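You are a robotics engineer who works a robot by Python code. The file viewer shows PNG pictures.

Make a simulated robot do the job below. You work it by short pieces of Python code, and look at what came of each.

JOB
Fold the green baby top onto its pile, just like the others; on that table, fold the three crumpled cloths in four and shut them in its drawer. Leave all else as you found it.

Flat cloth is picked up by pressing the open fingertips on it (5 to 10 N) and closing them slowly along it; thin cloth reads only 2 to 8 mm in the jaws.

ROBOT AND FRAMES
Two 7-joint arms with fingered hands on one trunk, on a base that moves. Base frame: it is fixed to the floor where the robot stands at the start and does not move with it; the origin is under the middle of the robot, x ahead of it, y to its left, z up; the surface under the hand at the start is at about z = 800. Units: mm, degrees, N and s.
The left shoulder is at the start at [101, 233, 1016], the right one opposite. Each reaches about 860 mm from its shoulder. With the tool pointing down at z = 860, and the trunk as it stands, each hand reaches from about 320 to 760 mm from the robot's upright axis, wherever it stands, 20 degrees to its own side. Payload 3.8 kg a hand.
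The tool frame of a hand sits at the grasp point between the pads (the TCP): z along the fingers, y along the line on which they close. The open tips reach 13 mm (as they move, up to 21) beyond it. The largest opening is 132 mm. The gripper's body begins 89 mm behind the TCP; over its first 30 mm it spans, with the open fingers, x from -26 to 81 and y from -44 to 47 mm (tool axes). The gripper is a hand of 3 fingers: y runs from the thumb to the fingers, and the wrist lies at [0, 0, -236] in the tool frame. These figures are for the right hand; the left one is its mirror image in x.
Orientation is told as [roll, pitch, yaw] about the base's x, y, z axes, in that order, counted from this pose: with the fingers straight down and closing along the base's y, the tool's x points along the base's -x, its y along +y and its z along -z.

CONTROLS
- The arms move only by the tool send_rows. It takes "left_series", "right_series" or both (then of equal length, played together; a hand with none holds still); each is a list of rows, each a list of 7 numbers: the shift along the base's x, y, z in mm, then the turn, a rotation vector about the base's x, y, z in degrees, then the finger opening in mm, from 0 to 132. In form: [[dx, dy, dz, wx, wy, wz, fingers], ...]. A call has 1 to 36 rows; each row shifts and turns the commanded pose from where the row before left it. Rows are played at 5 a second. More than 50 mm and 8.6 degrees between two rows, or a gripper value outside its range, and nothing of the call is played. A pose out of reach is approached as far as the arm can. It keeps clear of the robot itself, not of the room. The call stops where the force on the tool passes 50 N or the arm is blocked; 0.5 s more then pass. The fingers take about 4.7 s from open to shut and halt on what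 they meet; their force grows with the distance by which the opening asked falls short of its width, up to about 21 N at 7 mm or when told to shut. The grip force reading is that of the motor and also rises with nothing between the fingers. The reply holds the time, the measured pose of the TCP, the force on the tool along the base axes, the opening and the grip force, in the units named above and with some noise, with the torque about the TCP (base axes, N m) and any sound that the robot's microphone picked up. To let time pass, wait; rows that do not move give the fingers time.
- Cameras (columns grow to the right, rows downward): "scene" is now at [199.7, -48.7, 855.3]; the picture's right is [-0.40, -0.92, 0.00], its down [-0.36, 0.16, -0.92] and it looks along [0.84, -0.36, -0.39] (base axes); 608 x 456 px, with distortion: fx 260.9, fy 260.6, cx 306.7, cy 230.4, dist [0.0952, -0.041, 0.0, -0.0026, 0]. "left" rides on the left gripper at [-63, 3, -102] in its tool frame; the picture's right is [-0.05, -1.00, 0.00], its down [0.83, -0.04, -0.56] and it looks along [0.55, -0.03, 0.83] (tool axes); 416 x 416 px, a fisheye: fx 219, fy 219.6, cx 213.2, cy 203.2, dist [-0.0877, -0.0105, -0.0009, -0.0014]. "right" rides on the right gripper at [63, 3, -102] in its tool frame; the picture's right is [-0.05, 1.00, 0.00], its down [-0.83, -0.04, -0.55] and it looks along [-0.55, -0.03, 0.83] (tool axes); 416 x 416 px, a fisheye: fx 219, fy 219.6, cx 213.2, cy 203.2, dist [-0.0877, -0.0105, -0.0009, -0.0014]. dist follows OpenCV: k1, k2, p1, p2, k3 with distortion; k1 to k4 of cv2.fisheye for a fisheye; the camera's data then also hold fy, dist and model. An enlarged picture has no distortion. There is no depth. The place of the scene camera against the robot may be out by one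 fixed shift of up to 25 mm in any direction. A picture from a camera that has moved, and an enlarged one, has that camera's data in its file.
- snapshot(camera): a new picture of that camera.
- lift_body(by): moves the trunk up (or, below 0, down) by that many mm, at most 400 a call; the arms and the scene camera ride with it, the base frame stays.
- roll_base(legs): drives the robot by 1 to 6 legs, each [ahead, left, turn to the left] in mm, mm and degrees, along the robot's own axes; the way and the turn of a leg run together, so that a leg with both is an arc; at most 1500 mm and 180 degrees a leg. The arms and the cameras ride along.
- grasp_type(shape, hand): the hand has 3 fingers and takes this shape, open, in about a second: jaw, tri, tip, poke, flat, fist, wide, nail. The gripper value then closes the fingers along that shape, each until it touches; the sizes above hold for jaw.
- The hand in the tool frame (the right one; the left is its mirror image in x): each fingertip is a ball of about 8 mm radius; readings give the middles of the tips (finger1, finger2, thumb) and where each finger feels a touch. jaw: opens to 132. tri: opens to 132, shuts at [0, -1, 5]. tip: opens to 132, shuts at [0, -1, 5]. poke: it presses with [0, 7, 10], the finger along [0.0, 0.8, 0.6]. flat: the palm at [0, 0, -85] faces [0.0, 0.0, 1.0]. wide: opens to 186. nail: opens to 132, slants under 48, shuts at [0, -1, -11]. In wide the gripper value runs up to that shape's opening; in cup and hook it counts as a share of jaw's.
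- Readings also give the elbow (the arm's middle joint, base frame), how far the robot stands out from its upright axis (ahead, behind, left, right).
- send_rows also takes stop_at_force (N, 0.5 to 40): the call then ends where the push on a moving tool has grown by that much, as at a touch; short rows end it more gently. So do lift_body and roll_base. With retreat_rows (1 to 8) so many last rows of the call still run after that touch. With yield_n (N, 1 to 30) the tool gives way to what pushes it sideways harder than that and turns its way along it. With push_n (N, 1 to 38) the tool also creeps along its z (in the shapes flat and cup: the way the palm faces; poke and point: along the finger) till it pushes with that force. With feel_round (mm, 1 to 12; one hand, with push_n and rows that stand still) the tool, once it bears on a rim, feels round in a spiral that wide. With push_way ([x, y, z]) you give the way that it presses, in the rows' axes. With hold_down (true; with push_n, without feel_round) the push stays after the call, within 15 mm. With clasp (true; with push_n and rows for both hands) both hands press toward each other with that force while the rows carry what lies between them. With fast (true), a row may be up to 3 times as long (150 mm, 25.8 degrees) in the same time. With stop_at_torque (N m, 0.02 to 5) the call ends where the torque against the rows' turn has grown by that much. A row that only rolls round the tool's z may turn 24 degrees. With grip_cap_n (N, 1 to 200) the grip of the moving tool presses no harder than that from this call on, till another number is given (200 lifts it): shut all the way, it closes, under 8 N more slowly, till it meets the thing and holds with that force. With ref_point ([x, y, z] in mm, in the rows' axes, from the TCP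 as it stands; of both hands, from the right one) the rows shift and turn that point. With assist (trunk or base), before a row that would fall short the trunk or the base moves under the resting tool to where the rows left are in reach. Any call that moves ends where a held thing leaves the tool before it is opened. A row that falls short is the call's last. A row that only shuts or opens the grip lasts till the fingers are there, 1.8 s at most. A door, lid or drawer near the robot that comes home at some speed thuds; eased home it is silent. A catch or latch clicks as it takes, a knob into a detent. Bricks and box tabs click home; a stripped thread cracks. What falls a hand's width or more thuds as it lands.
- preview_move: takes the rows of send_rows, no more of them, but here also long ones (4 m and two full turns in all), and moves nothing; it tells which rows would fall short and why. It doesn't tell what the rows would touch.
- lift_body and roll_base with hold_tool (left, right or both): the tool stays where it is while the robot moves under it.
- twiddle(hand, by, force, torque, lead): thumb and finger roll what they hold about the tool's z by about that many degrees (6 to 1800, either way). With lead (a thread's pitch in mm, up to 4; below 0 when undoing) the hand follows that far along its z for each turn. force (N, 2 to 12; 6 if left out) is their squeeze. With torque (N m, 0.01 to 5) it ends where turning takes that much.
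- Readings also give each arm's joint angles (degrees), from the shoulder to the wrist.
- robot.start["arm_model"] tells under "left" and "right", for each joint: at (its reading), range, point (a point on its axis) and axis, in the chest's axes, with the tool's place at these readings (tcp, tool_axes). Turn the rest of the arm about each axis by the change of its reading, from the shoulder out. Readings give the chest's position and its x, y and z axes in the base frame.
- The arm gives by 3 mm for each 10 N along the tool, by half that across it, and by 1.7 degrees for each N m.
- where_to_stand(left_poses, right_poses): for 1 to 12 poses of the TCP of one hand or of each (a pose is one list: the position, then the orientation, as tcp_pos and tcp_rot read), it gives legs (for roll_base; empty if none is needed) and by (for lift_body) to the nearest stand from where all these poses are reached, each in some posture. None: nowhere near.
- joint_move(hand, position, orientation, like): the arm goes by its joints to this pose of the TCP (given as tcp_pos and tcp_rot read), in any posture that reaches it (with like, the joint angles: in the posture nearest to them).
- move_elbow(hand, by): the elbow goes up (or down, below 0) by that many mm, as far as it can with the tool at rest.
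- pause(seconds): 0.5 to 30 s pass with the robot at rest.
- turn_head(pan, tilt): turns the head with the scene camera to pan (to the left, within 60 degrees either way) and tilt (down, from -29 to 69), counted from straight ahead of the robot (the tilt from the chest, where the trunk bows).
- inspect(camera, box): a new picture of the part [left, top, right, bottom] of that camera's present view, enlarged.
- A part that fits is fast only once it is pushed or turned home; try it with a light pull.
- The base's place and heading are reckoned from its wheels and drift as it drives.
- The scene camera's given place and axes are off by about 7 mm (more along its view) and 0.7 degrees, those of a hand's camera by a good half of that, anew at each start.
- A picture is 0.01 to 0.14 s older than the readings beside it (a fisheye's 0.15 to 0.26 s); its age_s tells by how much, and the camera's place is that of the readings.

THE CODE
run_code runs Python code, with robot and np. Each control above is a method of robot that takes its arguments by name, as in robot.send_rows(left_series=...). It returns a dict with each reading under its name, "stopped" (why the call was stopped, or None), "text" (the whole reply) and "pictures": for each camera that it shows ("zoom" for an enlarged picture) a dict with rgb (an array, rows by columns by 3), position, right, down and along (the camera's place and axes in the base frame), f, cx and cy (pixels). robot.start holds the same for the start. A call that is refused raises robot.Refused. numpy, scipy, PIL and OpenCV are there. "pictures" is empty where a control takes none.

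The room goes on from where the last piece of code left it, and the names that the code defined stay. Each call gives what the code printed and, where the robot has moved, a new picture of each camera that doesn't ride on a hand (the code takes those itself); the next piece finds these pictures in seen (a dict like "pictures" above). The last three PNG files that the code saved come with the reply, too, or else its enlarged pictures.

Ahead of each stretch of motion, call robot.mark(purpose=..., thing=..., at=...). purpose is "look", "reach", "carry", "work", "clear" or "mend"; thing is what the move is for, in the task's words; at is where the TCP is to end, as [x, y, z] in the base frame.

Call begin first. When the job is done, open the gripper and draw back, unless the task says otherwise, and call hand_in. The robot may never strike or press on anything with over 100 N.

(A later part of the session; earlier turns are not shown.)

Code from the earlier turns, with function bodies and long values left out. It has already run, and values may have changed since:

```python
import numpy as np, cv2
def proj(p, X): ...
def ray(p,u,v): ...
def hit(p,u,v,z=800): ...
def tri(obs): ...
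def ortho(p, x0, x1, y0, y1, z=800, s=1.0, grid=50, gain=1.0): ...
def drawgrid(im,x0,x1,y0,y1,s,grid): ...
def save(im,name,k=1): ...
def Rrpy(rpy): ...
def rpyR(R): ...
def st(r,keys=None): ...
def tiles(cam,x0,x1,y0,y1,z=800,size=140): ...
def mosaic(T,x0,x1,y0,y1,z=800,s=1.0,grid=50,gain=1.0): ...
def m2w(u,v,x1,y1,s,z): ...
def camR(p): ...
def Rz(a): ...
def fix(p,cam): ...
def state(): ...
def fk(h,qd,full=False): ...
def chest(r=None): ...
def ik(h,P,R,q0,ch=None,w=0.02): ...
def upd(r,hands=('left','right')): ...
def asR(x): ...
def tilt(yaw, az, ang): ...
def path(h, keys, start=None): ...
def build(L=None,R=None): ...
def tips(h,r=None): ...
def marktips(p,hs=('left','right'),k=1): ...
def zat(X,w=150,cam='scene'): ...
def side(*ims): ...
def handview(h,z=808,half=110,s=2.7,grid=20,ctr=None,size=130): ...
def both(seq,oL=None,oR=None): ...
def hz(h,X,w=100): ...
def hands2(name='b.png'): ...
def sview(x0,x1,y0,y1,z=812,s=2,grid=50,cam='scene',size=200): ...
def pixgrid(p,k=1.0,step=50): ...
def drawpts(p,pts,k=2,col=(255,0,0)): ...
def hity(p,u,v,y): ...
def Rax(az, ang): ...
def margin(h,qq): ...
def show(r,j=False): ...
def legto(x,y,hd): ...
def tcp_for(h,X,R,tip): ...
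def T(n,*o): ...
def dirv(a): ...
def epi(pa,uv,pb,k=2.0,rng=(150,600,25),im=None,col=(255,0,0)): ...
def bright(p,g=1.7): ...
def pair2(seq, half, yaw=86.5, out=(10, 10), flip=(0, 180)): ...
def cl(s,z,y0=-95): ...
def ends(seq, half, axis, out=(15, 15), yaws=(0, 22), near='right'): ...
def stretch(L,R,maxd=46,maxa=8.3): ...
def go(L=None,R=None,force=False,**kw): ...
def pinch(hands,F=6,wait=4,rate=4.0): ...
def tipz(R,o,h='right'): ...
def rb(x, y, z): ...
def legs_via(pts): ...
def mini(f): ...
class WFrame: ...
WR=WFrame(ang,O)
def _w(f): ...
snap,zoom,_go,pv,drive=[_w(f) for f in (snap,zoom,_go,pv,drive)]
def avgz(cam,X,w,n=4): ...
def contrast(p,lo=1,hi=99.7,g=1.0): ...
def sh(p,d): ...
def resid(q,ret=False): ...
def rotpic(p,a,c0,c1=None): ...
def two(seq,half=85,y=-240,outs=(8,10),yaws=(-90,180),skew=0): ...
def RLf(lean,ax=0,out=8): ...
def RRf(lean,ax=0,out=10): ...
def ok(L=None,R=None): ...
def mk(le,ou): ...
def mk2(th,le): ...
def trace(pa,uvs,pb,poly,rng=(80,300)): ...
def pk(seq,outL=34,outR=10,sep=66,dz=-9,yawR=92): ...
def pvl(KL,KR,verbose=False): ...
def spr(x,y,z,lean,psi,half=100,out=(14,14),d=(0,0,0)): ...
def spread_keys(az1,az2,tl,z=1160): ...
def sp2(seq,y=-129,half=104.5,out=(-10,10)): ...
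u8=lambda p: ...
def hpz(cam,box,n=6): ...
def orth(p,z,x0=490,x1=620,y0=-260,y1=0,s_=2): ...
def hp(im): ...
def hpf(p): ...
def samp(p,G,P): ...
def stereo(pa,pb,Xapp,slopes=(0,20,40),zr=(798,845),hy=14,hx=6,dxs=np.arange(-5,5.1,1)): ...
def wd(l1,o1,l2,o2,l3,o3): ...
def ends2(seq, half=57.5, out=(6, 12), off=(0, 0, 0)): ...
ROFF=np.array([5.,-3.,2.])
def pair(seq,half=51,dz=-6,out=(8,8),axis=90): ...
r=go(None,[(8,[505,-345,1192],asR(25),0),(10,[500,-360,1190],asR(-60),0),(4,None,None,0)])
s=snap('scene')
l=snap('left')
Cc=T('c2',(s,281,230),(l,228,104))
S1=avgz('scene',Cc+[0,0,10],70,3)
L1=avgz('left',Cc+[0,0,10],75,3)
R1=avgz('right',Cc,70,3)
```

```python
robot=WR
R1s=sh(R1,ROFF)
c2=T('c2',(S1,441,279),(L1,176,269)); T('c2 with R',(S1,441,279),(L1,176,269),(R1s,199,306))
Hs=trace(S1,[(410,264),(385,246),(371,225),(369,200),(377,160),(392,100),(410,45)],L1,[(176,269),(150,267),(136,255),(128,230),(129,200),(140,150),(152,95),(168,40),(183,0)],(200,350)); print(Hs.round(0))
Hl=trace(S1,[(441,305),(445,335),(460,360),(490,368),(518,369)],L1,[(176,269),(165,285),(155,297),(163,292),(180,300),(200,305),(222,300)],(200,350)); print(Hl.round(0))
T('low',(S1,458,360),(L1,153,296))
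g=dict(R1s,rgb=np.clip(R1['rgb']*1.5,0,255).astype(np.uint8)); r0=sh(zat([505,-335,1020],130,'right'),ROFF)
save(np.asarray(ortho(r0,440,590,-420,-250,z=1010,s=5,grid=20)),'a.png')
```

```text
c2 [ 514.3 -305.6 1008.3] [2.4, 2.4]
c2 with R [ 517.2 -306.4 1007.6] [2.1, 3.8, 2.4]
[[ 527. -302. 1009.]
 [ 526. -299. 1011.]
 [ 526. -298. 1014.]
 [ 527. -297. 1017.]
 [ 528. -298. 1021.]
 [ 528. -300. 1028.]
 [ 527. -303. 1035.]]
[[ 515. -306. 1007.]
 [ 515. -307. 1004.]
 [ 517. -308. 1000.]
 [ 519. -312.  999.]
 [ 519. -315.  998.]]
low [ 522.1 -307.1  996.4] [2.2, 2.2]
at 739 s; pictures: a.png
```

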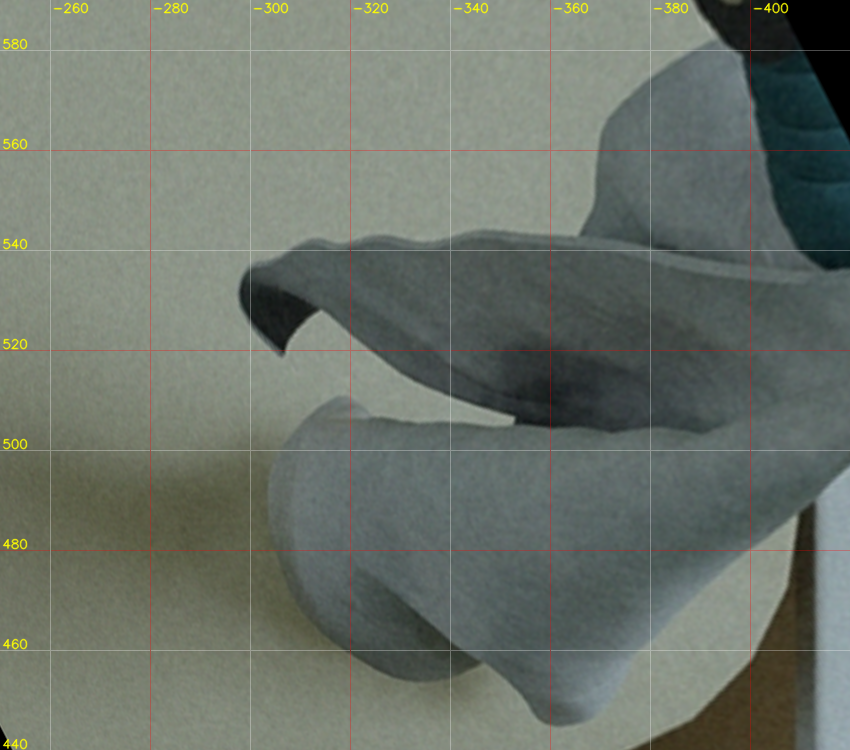

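```python
robot=WR
RG=Rax(-108,70)@asR(-108)
tgt=np.array([523,-317,1019.]); pre=tgt-RG[:,2]*58; print(pre)
print(pvl([(pre,RG,28),(tgt,RG,28)],None))
WR.mark('mend','grey cloth',list(tgt))
r=go([(4,[525,-205,1040],Rax(-90,68)@asR(-90),28),(4,pre,RG,28),(1,None,None,None)],None); show(r,True)
S2=avgz('scene',tgt+[0,15,0],120,2); L2=avgz('left',tgt,130,2)
save(drawpts(dict(S2,rgb=u8(S2)),[tgt,c2,*Hs],1.6),'a.png'); save(drawpts(dict(L2,rgb=u8(L2)),[tgt,c2,*Hs],2),'b.png')
```

```text
[ 539.84209738 -265.16535416 1038.83716831]
every row is in reach
L pos [539.3, -265.7, 1040.7] rot [1.0, -70.0, -109.0] F [-1.3, 0.6, -1.3] open 27.0 grip 0.0 
R pos [500.3, -360.2, 1190.5] rot [0.0, -0.0, -60.0] F [0.1, 0.3, 0.0] open 0.0 grip 21.0 
   ['stops so far: 1']
L pos [539.3, -265.7, 1040.7] rot [1.0, -70.0, -109.0] F [-1.3, 0.6, -1.3] open 27.0 grip 0.0 q [70, 43, -50, 65, -40, 79, -172]
R pos [500.3, -360.2, 1190.5] rot [0.0, -0.0, -60.0] F [0.1, 0.3, 0.0] open 0.0 grip 21.0 q [140, 41, -115, 76, 140, -84, 17]
   ['stops so far: 1']
at 741 s; pictures: scene, a.png, b.png
```

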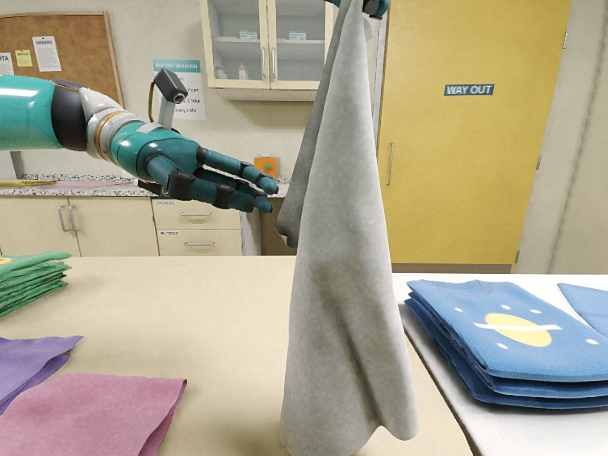

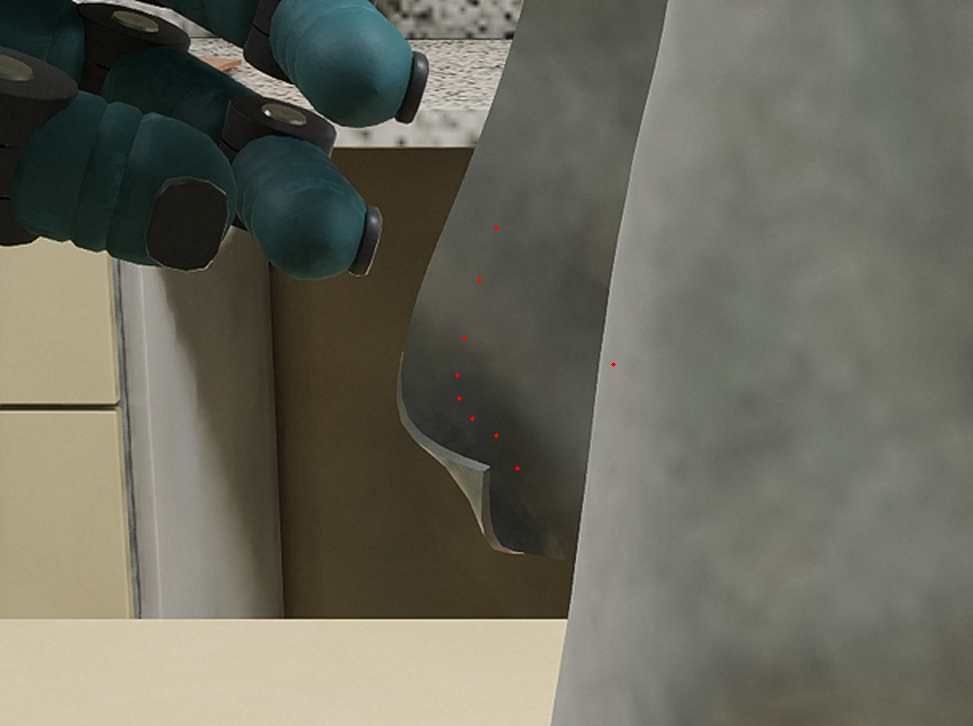

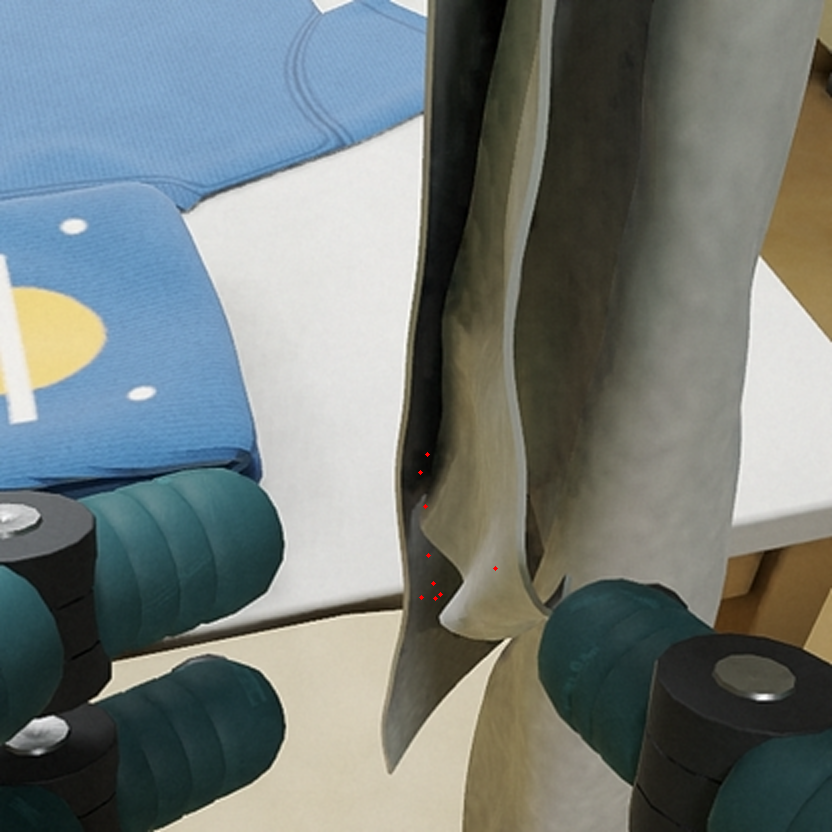

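```python
robot=WR
S2=avgz('scene',tgt+[0,15,0],120,2); L2=avgz('left',tgt,130,2); R2=sh(zat([505,-335,1020],130,'right'),ROFF)
save(pixgrid(dict(S2,rgb=u8(S2)),1.6),'a.png'); save(side(pixgrid(dict(L2,rgb=u8(L2)),2),np.asarray(ortho(R2,440,590,-420,-250,z=1015,s=5,grid=20))),'b.png')
```

```text
at 741 s; pictures: a.png, b.png
```

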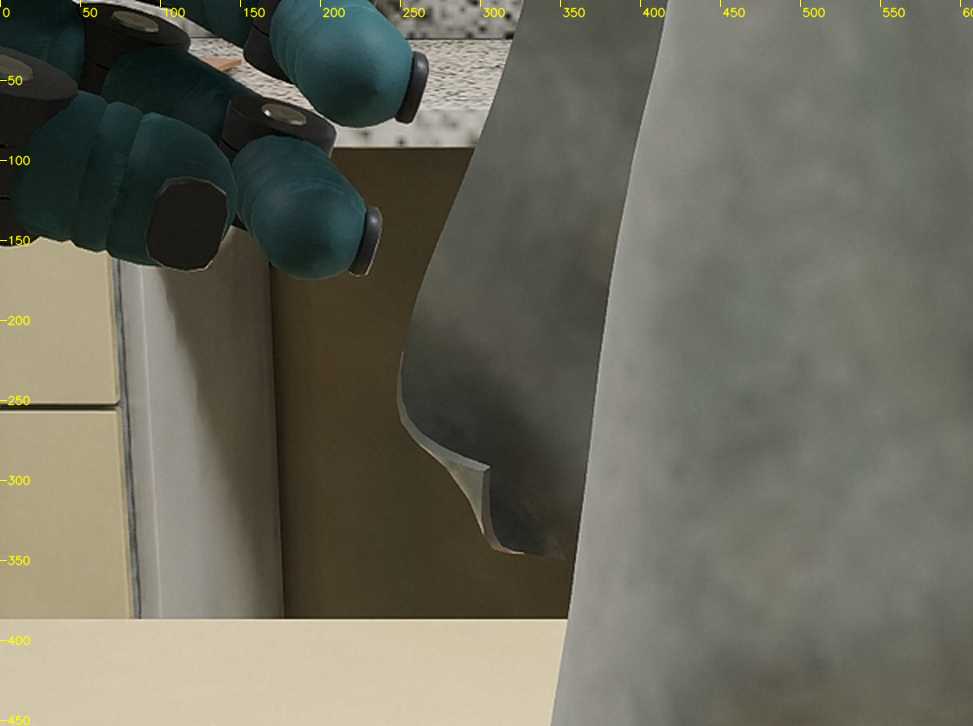

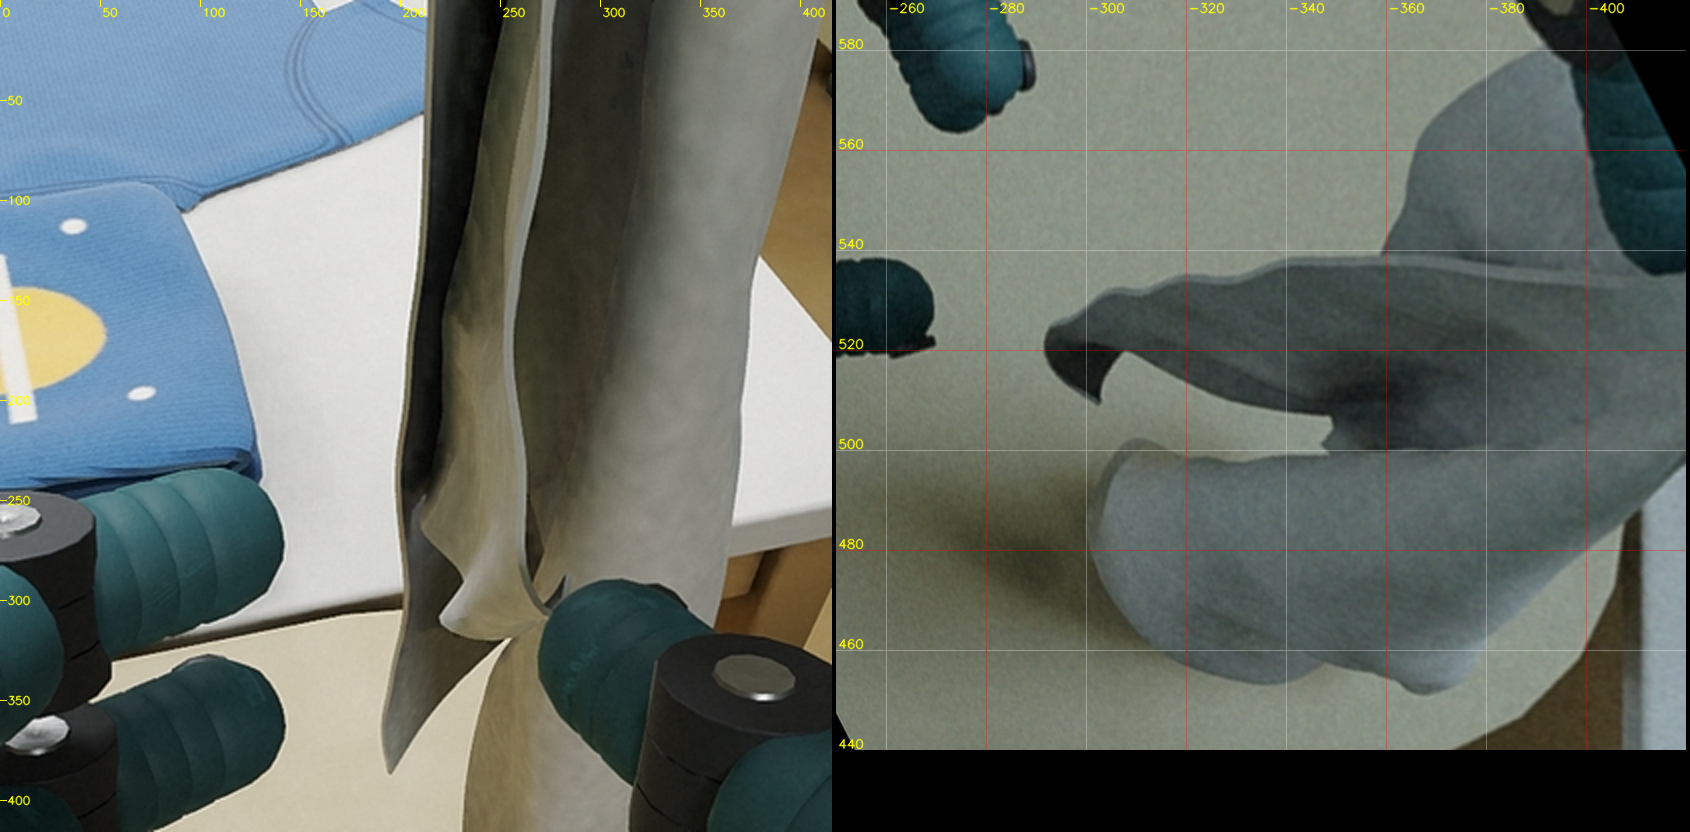

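```python
robot=WR
Hs=trace(S2,[(262,272),(250,250),(252,220),(265,175),(287,120),(305,65)],L2,[(273,305),(265,290),(260,260),(259,220),(255,170),(261,120),(271,70),(274,0)],(200,350)); print(Hs.round(0))
RG=Rax(-105,70)@asR(-105)
hm=Hs[2]; tgt=hm+RG[:,2]*18+[0,0,5]+RG[:,1]*2; print(tgt)
pre=tgt-RG[:,2]*42
r=go([(3,pre,RG,28),(6,tgt,RG,28),(2,None,None,None)],None)
S2=avgz('scene',tgt+[0,15,0],120,2); L2=avgz('left',tgt,130,2)
save(u8(S2),'a.png',1.6); save(u8(L2),'b.png',2)
```

```text
[[ 512. -294. 1013.]
 [ 514. -292. 1017.]
 [ 516. -292. 1022.]
 [ 517. -295. 1031.]
 [ 517. -299. 1041.]
 [ 518. -303. 1051.]]
[ 513.18689324 -309.012882   1021.06338543]
L pos [514.0, -308.5, 1021.2] rot [-0.0, -70.0, -105.0] F [-1.7, 0.6, -1.3] open 27.0 grip 0.1 
R pos [500.4, -360.2, 1190.4] rot [0.0, -0.0, -60.0] F [-0.0, 0.3, -0.2] open 0.0 grip 20.7 
   ['stops so far: 1']
at 744 s; pictures: scene, a.png, b.png
```

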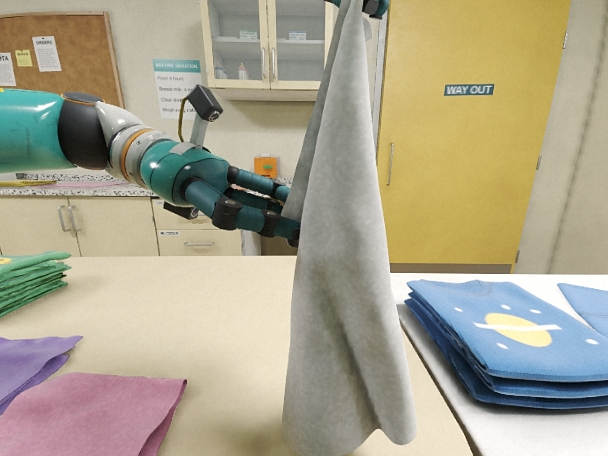

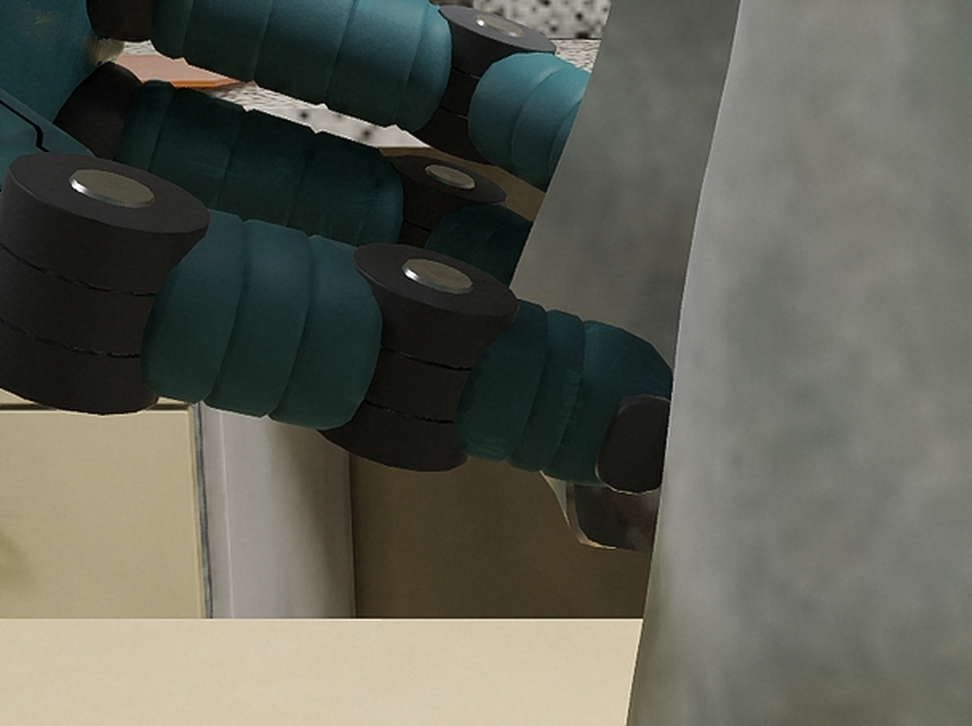

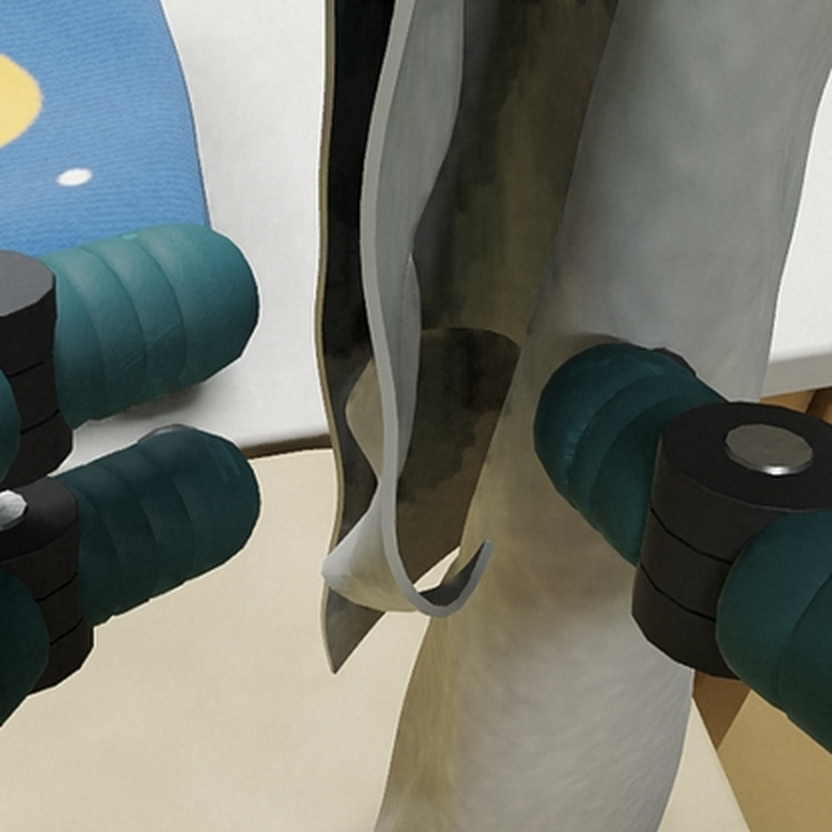

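```python
robot=WR
r=go([(6,None,None,0),(2,None,None,0)],None)
L2=avgz('left',tgt,130,1); save(u8(L2),'c.png',1.5)
z=1170
KL=[(6,[505,-265,1095],Rax(-98,45)@asR(-98),0),(8,[490,-222,z],Rax(-90,2)@asR(-90),0),(3,None,None,0)]
KR=[(6,[495,-378,1188],Rax(90,3)@asR(-75),0),(8,[486,-397,z+2],Rax(90,8)@asR(-90),0),(3,None,None,0)]
r=go(KL,KR); show(r,True)
s=snap('scene'); save(s['rgb'],'a.png',2); hands2()
```

```text
L pos [513.9, -308.3, 1021.4] rot [-0.0, -70.0, -105.0] F [-1.8, 0.7, -1.1] open 2.9 grip 21.0 
R pos [500.4, -360.2, 1190.4] rot [0.0, -0.0, -60.0] F [0.1, 0.3, -0.3] open 0.0 grip 20.8 
   ['stops so far: 1']
L pos [489.1, -222.1, 1170.4] rot [1.0, -2.0, -90.0] F [-1.1, 1.0, -0.9] open 1.5 grip 21.2 
R pos [485.8, -397.3, 1171.7] rot [0.0, 8.0, -90.0] F [-0.0, 0.2, -0.2] open 0.0 grip 20.8 
   ['stops so far: 1']
L pos [489.1, -222.1, 1170.4] rot [1.0, -2.0, -90.0] F [-1.1, 1.0, -0.9] open 1.5 grip 21.2 q [114, 49, -74, 86, -67, 99, -116]
R pos [485.8, -397.3, 1171.7] rot [0.0, 8.0, -90.0] F [-0.0, 0.2, -0.2] open 0.0 grip 20.8 q [139, 53, -115, 89, 140, -75, 46]
   ['stops so far: 1']
at 752 s; pictures: scene, c.png, a.png, b.png
```

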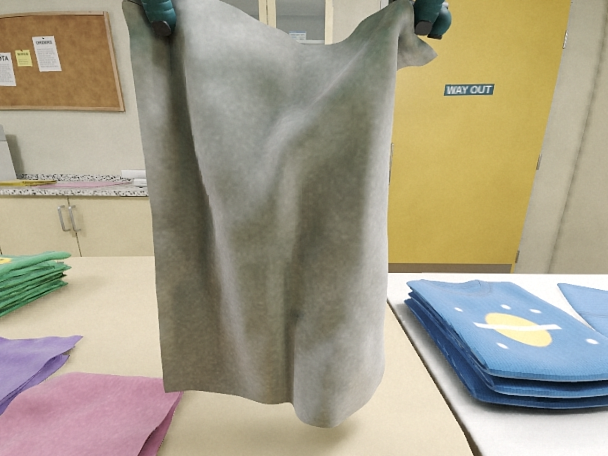

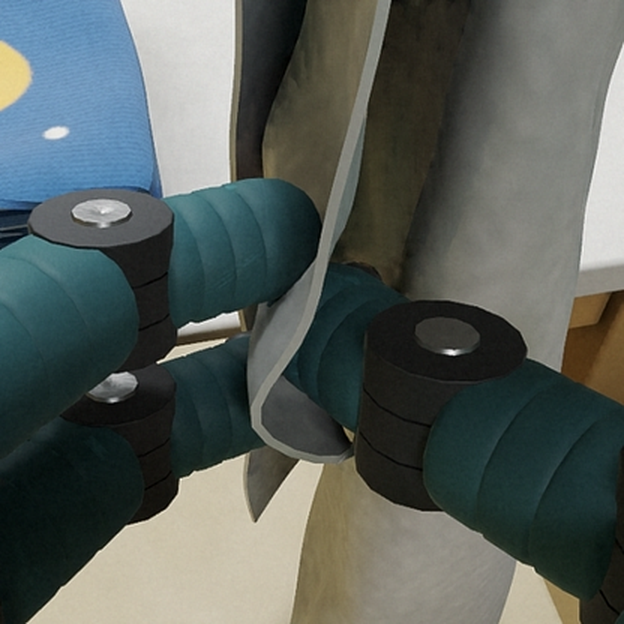

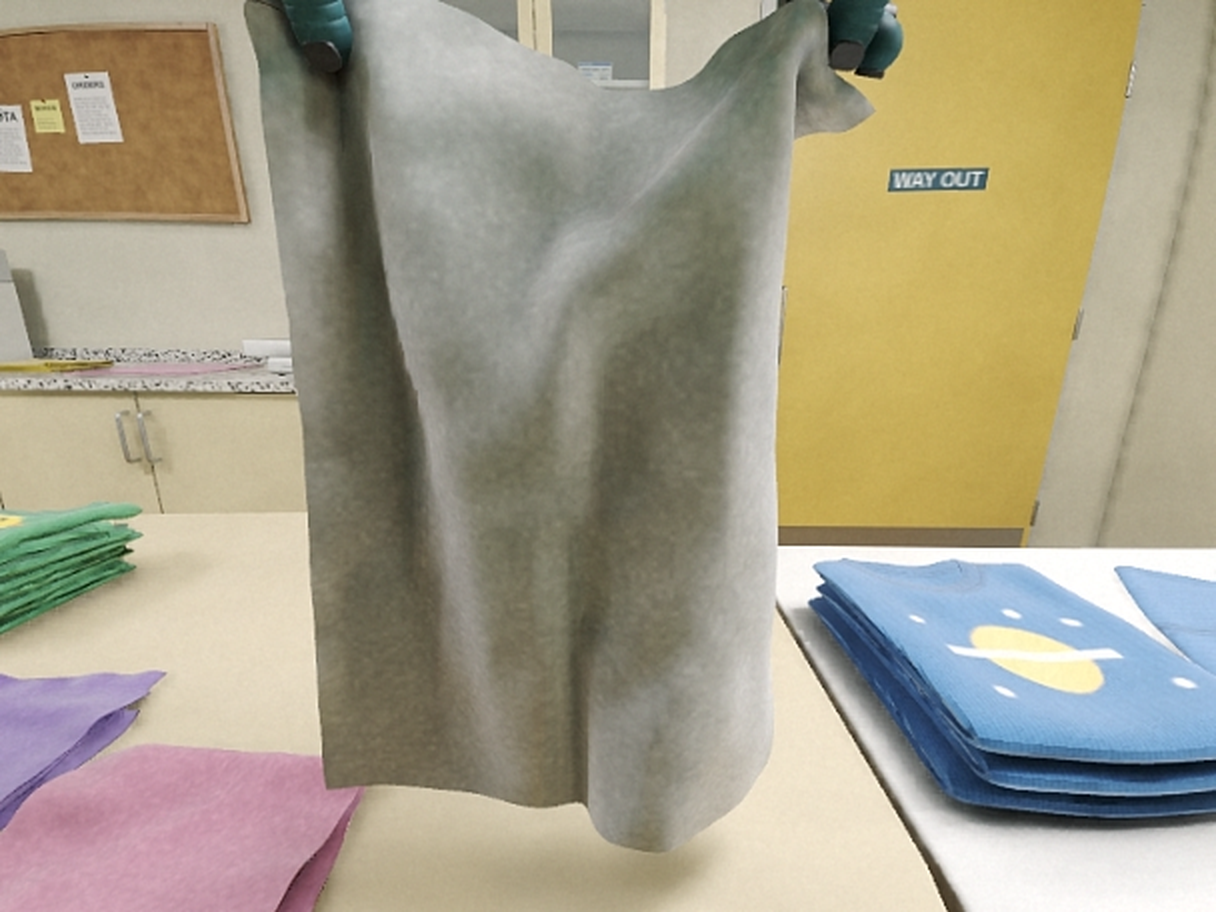

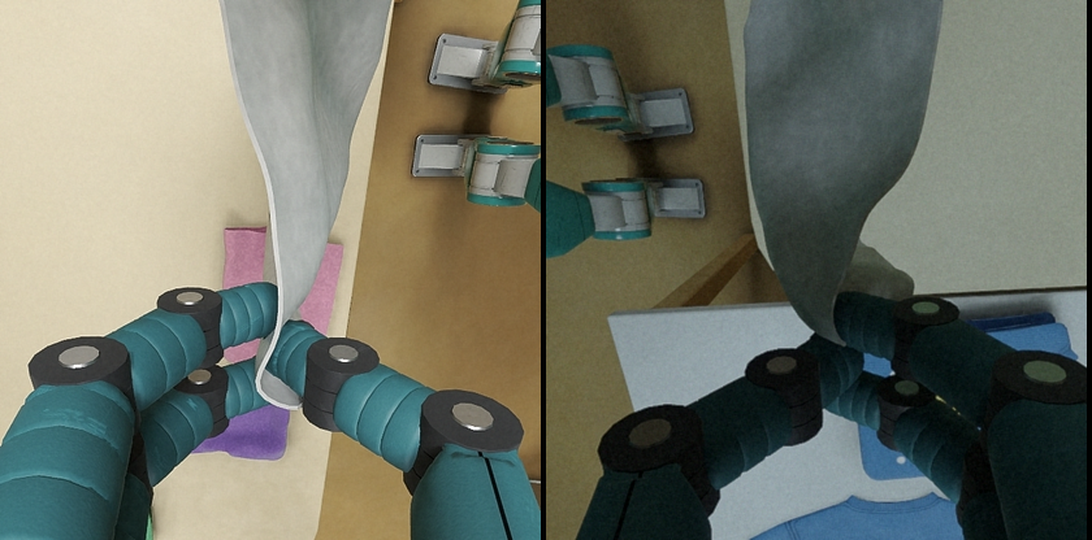

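```python
robot=WR
KL=[(6,[490,-216,z],Rax(-90,7)@asR(-90),0),(3,None,None,0)]
KR=[(6,[485,-409,z+4],Rax(90,-12)@asR(-90),0),(3,None,None,0)]
r=go(KL,KR); show(r,True)
s=snap('scene'); save(s['rgb'],'a.png',2); hands2()
```

```text
L pos [489.8, -216.3, 1169.5] rot [0.0, -7.0, -90.0] F [-0.6, 0.5, -0.8] open 1.3 grip 21.4 
R pos [485.8, -408.7, 1174.5] rot [0.0, -12.0, -90.0] F [0.2, 0.1, -0.5] open 0.0 grip 21.5 
   ['stops so far: 1']
L pos [489.8, -216.3, 1169.5] rot [0.0, -7.0, -90.0] F [-0.6, 0.5, -0.8] open 1.3 grip 21.4 q [112, 53, -71, 88, -65, 96, -117]
R pos [485.8, -408.7, 1174.5] rot [0.0, -12.0, -90.0] F [0.2, 0.1, -0.5] open 0.0 grip 21.5 q [142, 41, -118, 82, 134, -87, 50]
   ['stops so far: 1']
at 754 s; pictures: scene, a.png, b.png
```

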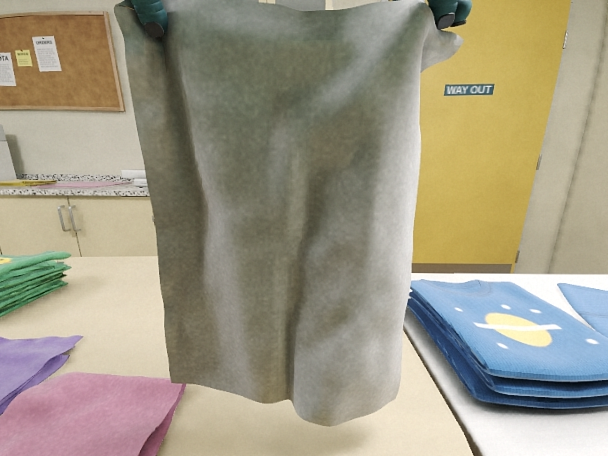

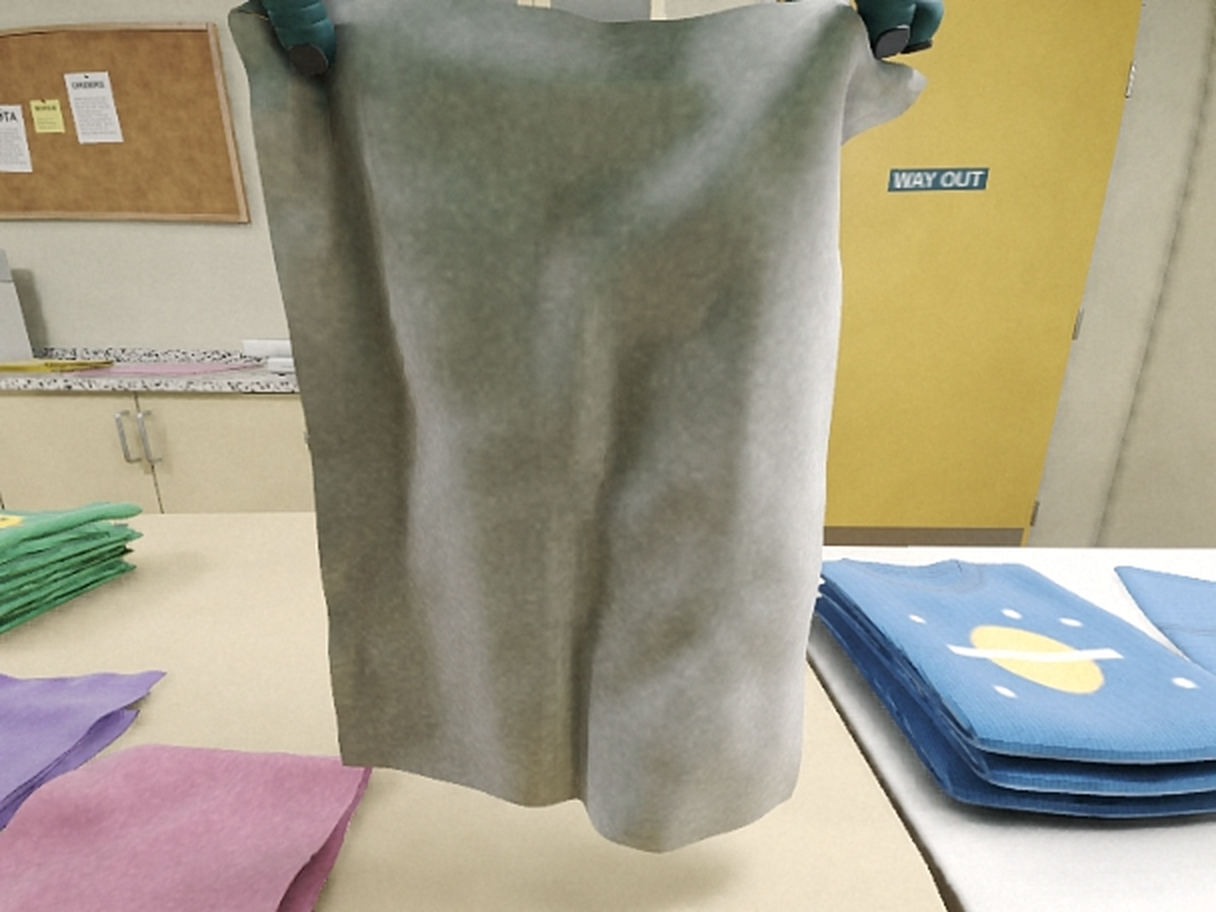

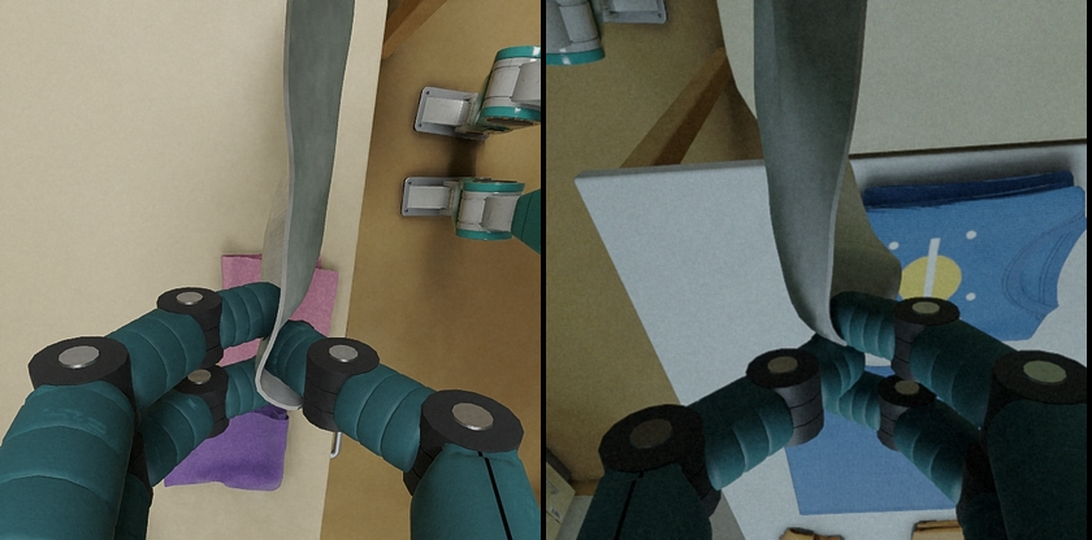

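```python
robot=WR
def sp3(seq,yl=-216,yr=-411,dx=-4,dz=5):
    kL=[];kR=[]
    for n,x,z_,lean,o,oo in seq:
        kL.append((n,np.array([x,yl,z_],float),Rax(0,lean)@Rax(-90,oo[0])@asR(-90),o)); kR.append((n,np.array([x+dx,yr,z_+dz],float),Rax(0,lean)@Rax(90,oo[1])@asR(-90),o))
    return kL,kR
oo=(7,-12)
seq=[(4,385,1150,0,0,oo),(3,358,1090,0,0,oo),(4,352,1000,0,0,oo),(2,358,990,0,0,oo),(6,440,968,0,0,oo),(7,550,952,5,0,oo),(7,655,950,15,0,oo)]
k2=sp3(seq+[(4,600,942,25,0,oo),(4,545,918,35,0,(7,-8)),(4,505,880,42,0,(8,-4)),(4,470,835,45,0,(10,0))])
print(pvl([k[1:] for k in k2[0]],[k[1:] for k in k2[1]]))
```

```text
left hand would fall short: row 11 (row 11: joint 5 at its end (1 is at the shoulder); short by 16.0 mm and 1.0 degrees; another posture of the arm reaches the last pose; with assist the robot looks for a place from which the rows are in reach)
at 754 s; pictures: scene
```

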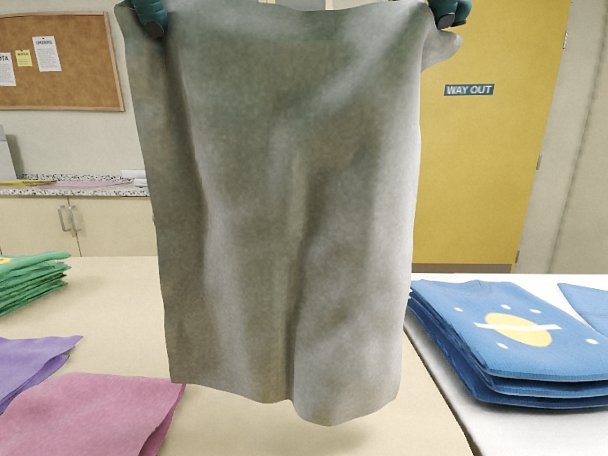

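```python
robot=WR
WR.mark('mend','grey cloth',[655,-313,950])
r=WR.turn_head(pan=0,tilt=42); upd(r)
kL,kR=sp3(seq[:5]+[(4,510,958,3,0,oo)]); r=go(kL,kR); show(r,True)
s=snap('scene'); save(s['rgb'],'a.png',2); hands2()
```

```text
L pos [511.4, -216.1, 959.0] rot [3.0, -7.0, -90.0] F [-1.0, 0.6, -0.8] open 1.3 grip 21.1 
R pos [505.9, -410.8, 962.9] rot [3.0, -12.0, -91.0] F [0.2, 0.3, 0.1] open 0.0 grip 20.6 
   ['stops so far: 1']
L pos [511.4, -216.1, 959.0] rot [3.0, -7.0, -90.0] F [-1.0, 0.6, -0.8] open 1.3 grip 21.1 q [94, 50, -82, 97, -84, 74, -114]
R pos [505.9, -410.8, 962.9] rot [3.0, -12.0, -91.0] F [0.2, 0.3, 0.1] open 0.0 grip 20.6 q [125, 35, -124, 92, 119, -62, 63]
   ['stops so far: 1']
at 761 s; pictures: scene, a.png, b.png
```

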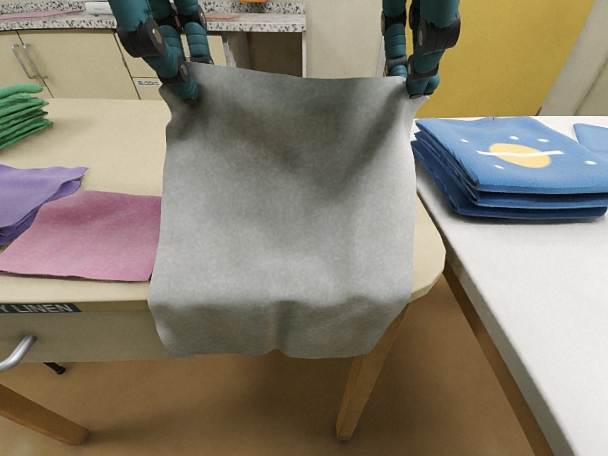

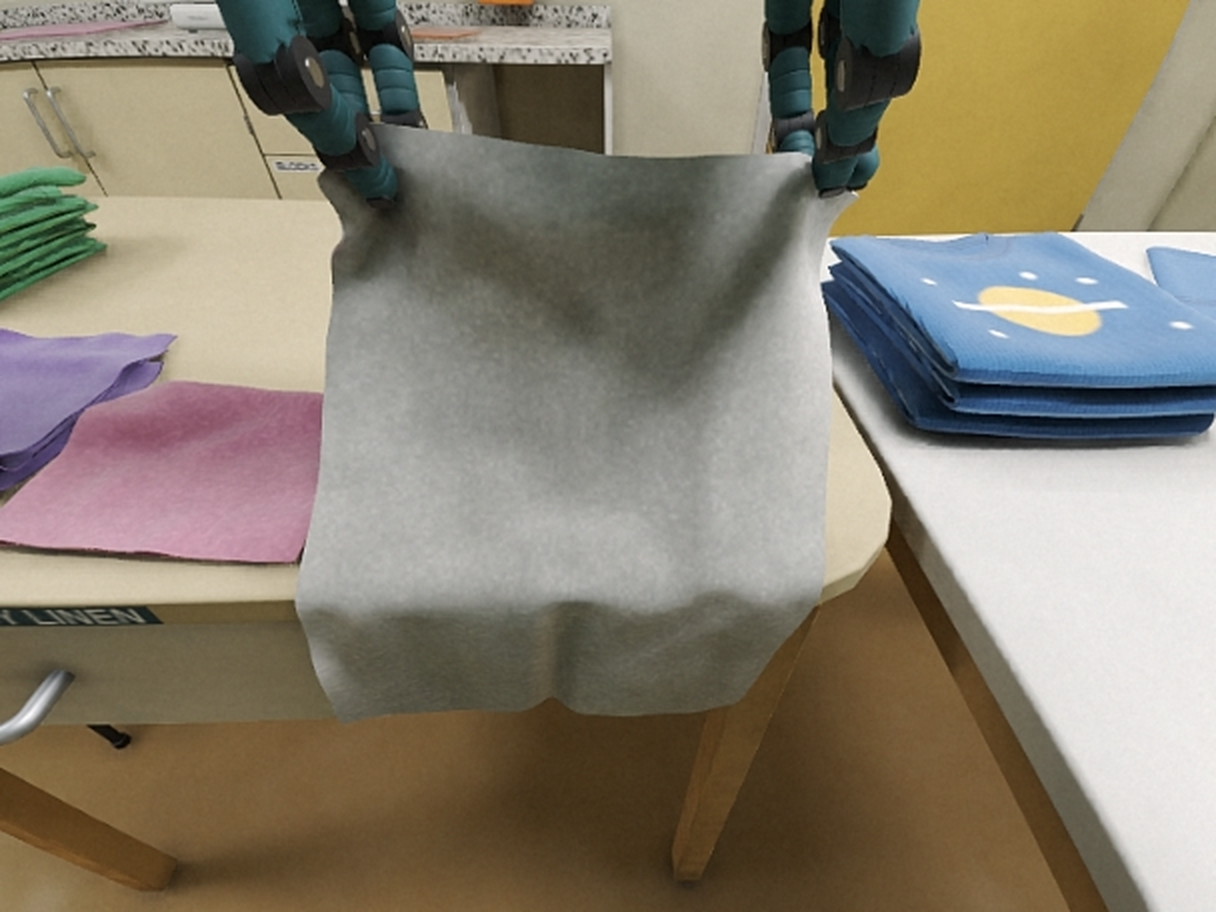

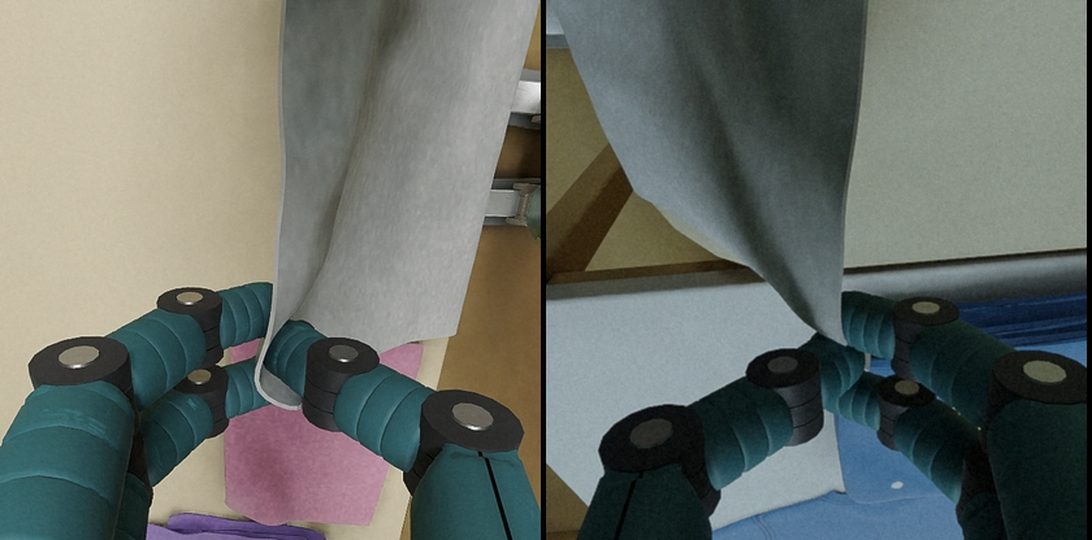

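```python
robot=WR
for uv in ((297,600),(822,600),(344,720)): print(hit(s,uv[0]/2,uv[1]/2,805).round(0))
print(hit(s,295/2,562/2,810).round(0))
save(sview(360,680,-500,-100,z=806,s=2.2),'a.png')
```

```text
[ 400. -173.  805.]
[ 397. -420.  805.]
[ 345. -215.  805.]
[ 418. -166.  810.]
at 761 s; pictures: a.png
```

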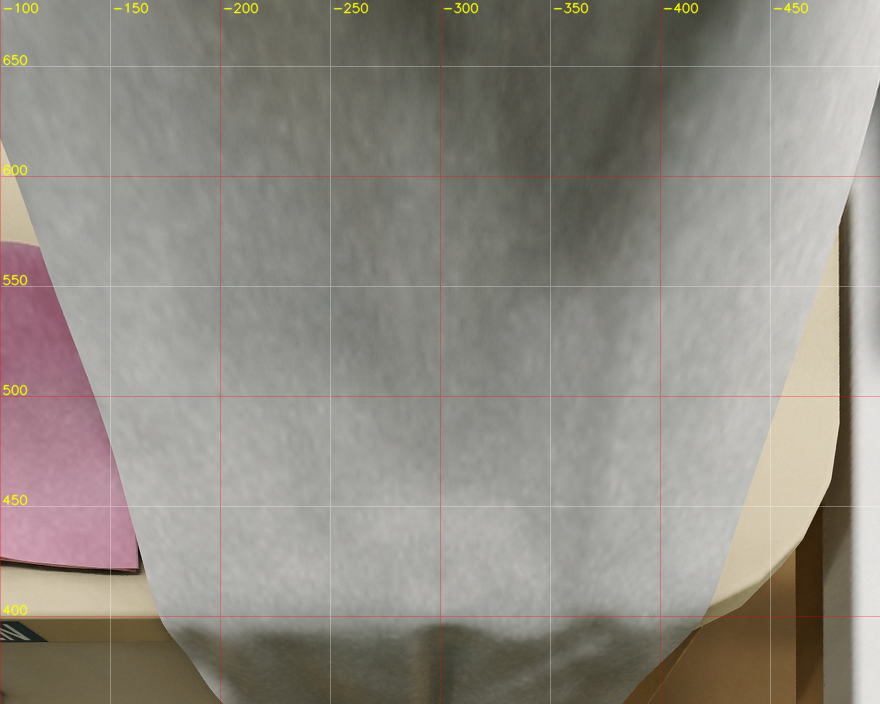

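```python
robot=WR
kL,kR=sp3([(5,560,956,6,0,oo),(7,652,952,15,0,oo),(1,652,952,15,0,oo)],yl=-232,yr=-427)
kL[0][1][1]-=8; kR[0][1][1]-=8
r=go(kL,kR); show(r,True)
save(sview(380,720,-500,-120,z=805,s=2.3),'a.png'); hands2()
```

```text
L pos [651.2, -232.7, 950.8] rot [15.0, -7.0, -92.0] F [-0.5, 0.9, -1.0] open 1.3 grip 21.5 
R pos [647.4, -427.3, 955.8] rot [16.0, -11.0, -93.0] F [0.4, 0.0, 0.2] open 0.0 grip 20.9 
   ['stops so far: 1']
L pos [651.2, -232.7, 950.8] rot [15.0, -7.0, -92.0] F [-0.5, 0.9, -1.0] open 1.3 grip 21.5 q [94, 37, -82, 67, -91, 68, -130]
R pos [647.4, -427.3, 955.8] rot [16.0, -11.0, -93.0] F [0.4, 0.0, 0.2] open 0.0 grip 20.9 q [116, 28, -125, 65, 114, -59, 52]
   ['stops so far: 1']
at 765 s; pictures: scene, a.png, b.png
```

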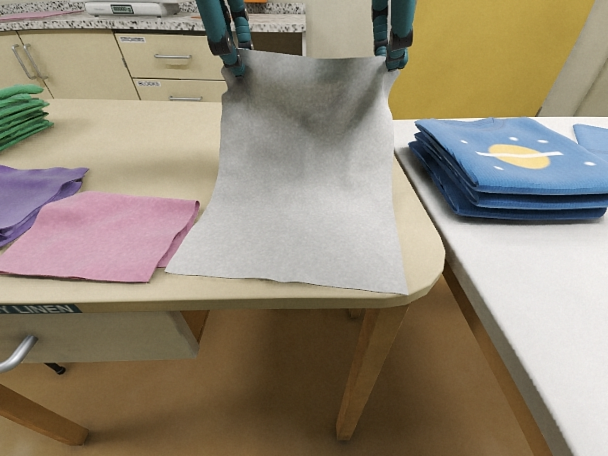

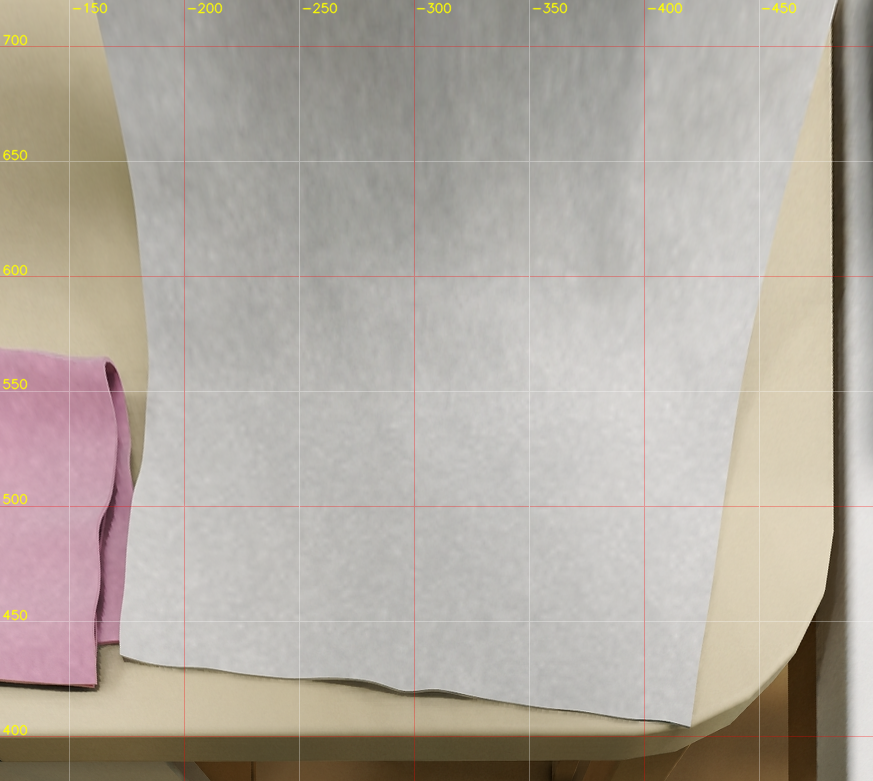

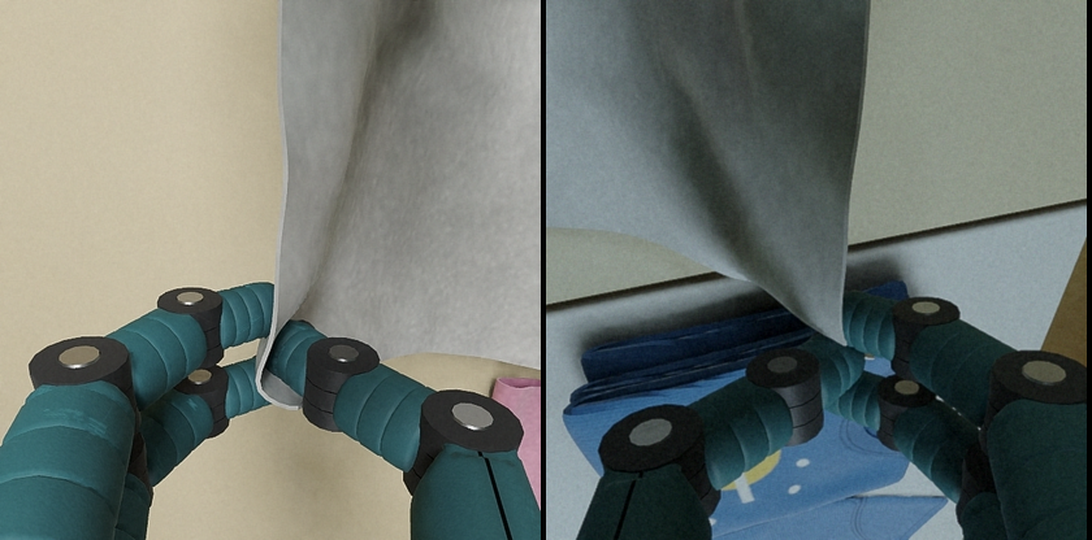

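```python
robot=WR
kL,kR=sp3([(5,660,950,18,0,oo),(1,660,950,18,0,oo)],yl=-234,yr=-427,dx=22)
r=go(kL,kR); show(r,True)
save(sview(380,720,-500,-120,z=805,s=2.3),'a.png')
Z=zat([680,-440,945],90); save(Z['rgb'],'b.png',1.3)
```

```text
L pos [660.0, -233.4, 949.5] rot [18.0, -7.0, -92.0] F [-0.7, 0.5, -1.0] open 1.3 grip 21.0 
R pos [682.2, -427.0, 955.5] rot [18.0, -12.0, -94.0] F [0.2, 0.2, 0.1] open 0.0 grip 21.3 
   ['stops so far: 1']
L pos [660.0, -233.4, 949.5] rot [18.0, -7.0, -92.0] F [-0.7, 0.5, -1.0] open 1.3 grip 21.0 q [94, 37, -83, 68, -94, 65, -128]
R pos [682.2, -427.0, 955.5] rot [18.0, -12.0, -94.0] F [0.2, 0.2, 0.1] open 0.0 grip 21.3 q [112, 24, -123, 54, 113, -60, 48]
   ['stops so far: 1']
at 767 s; pictures: scene, a.png, b.png
```

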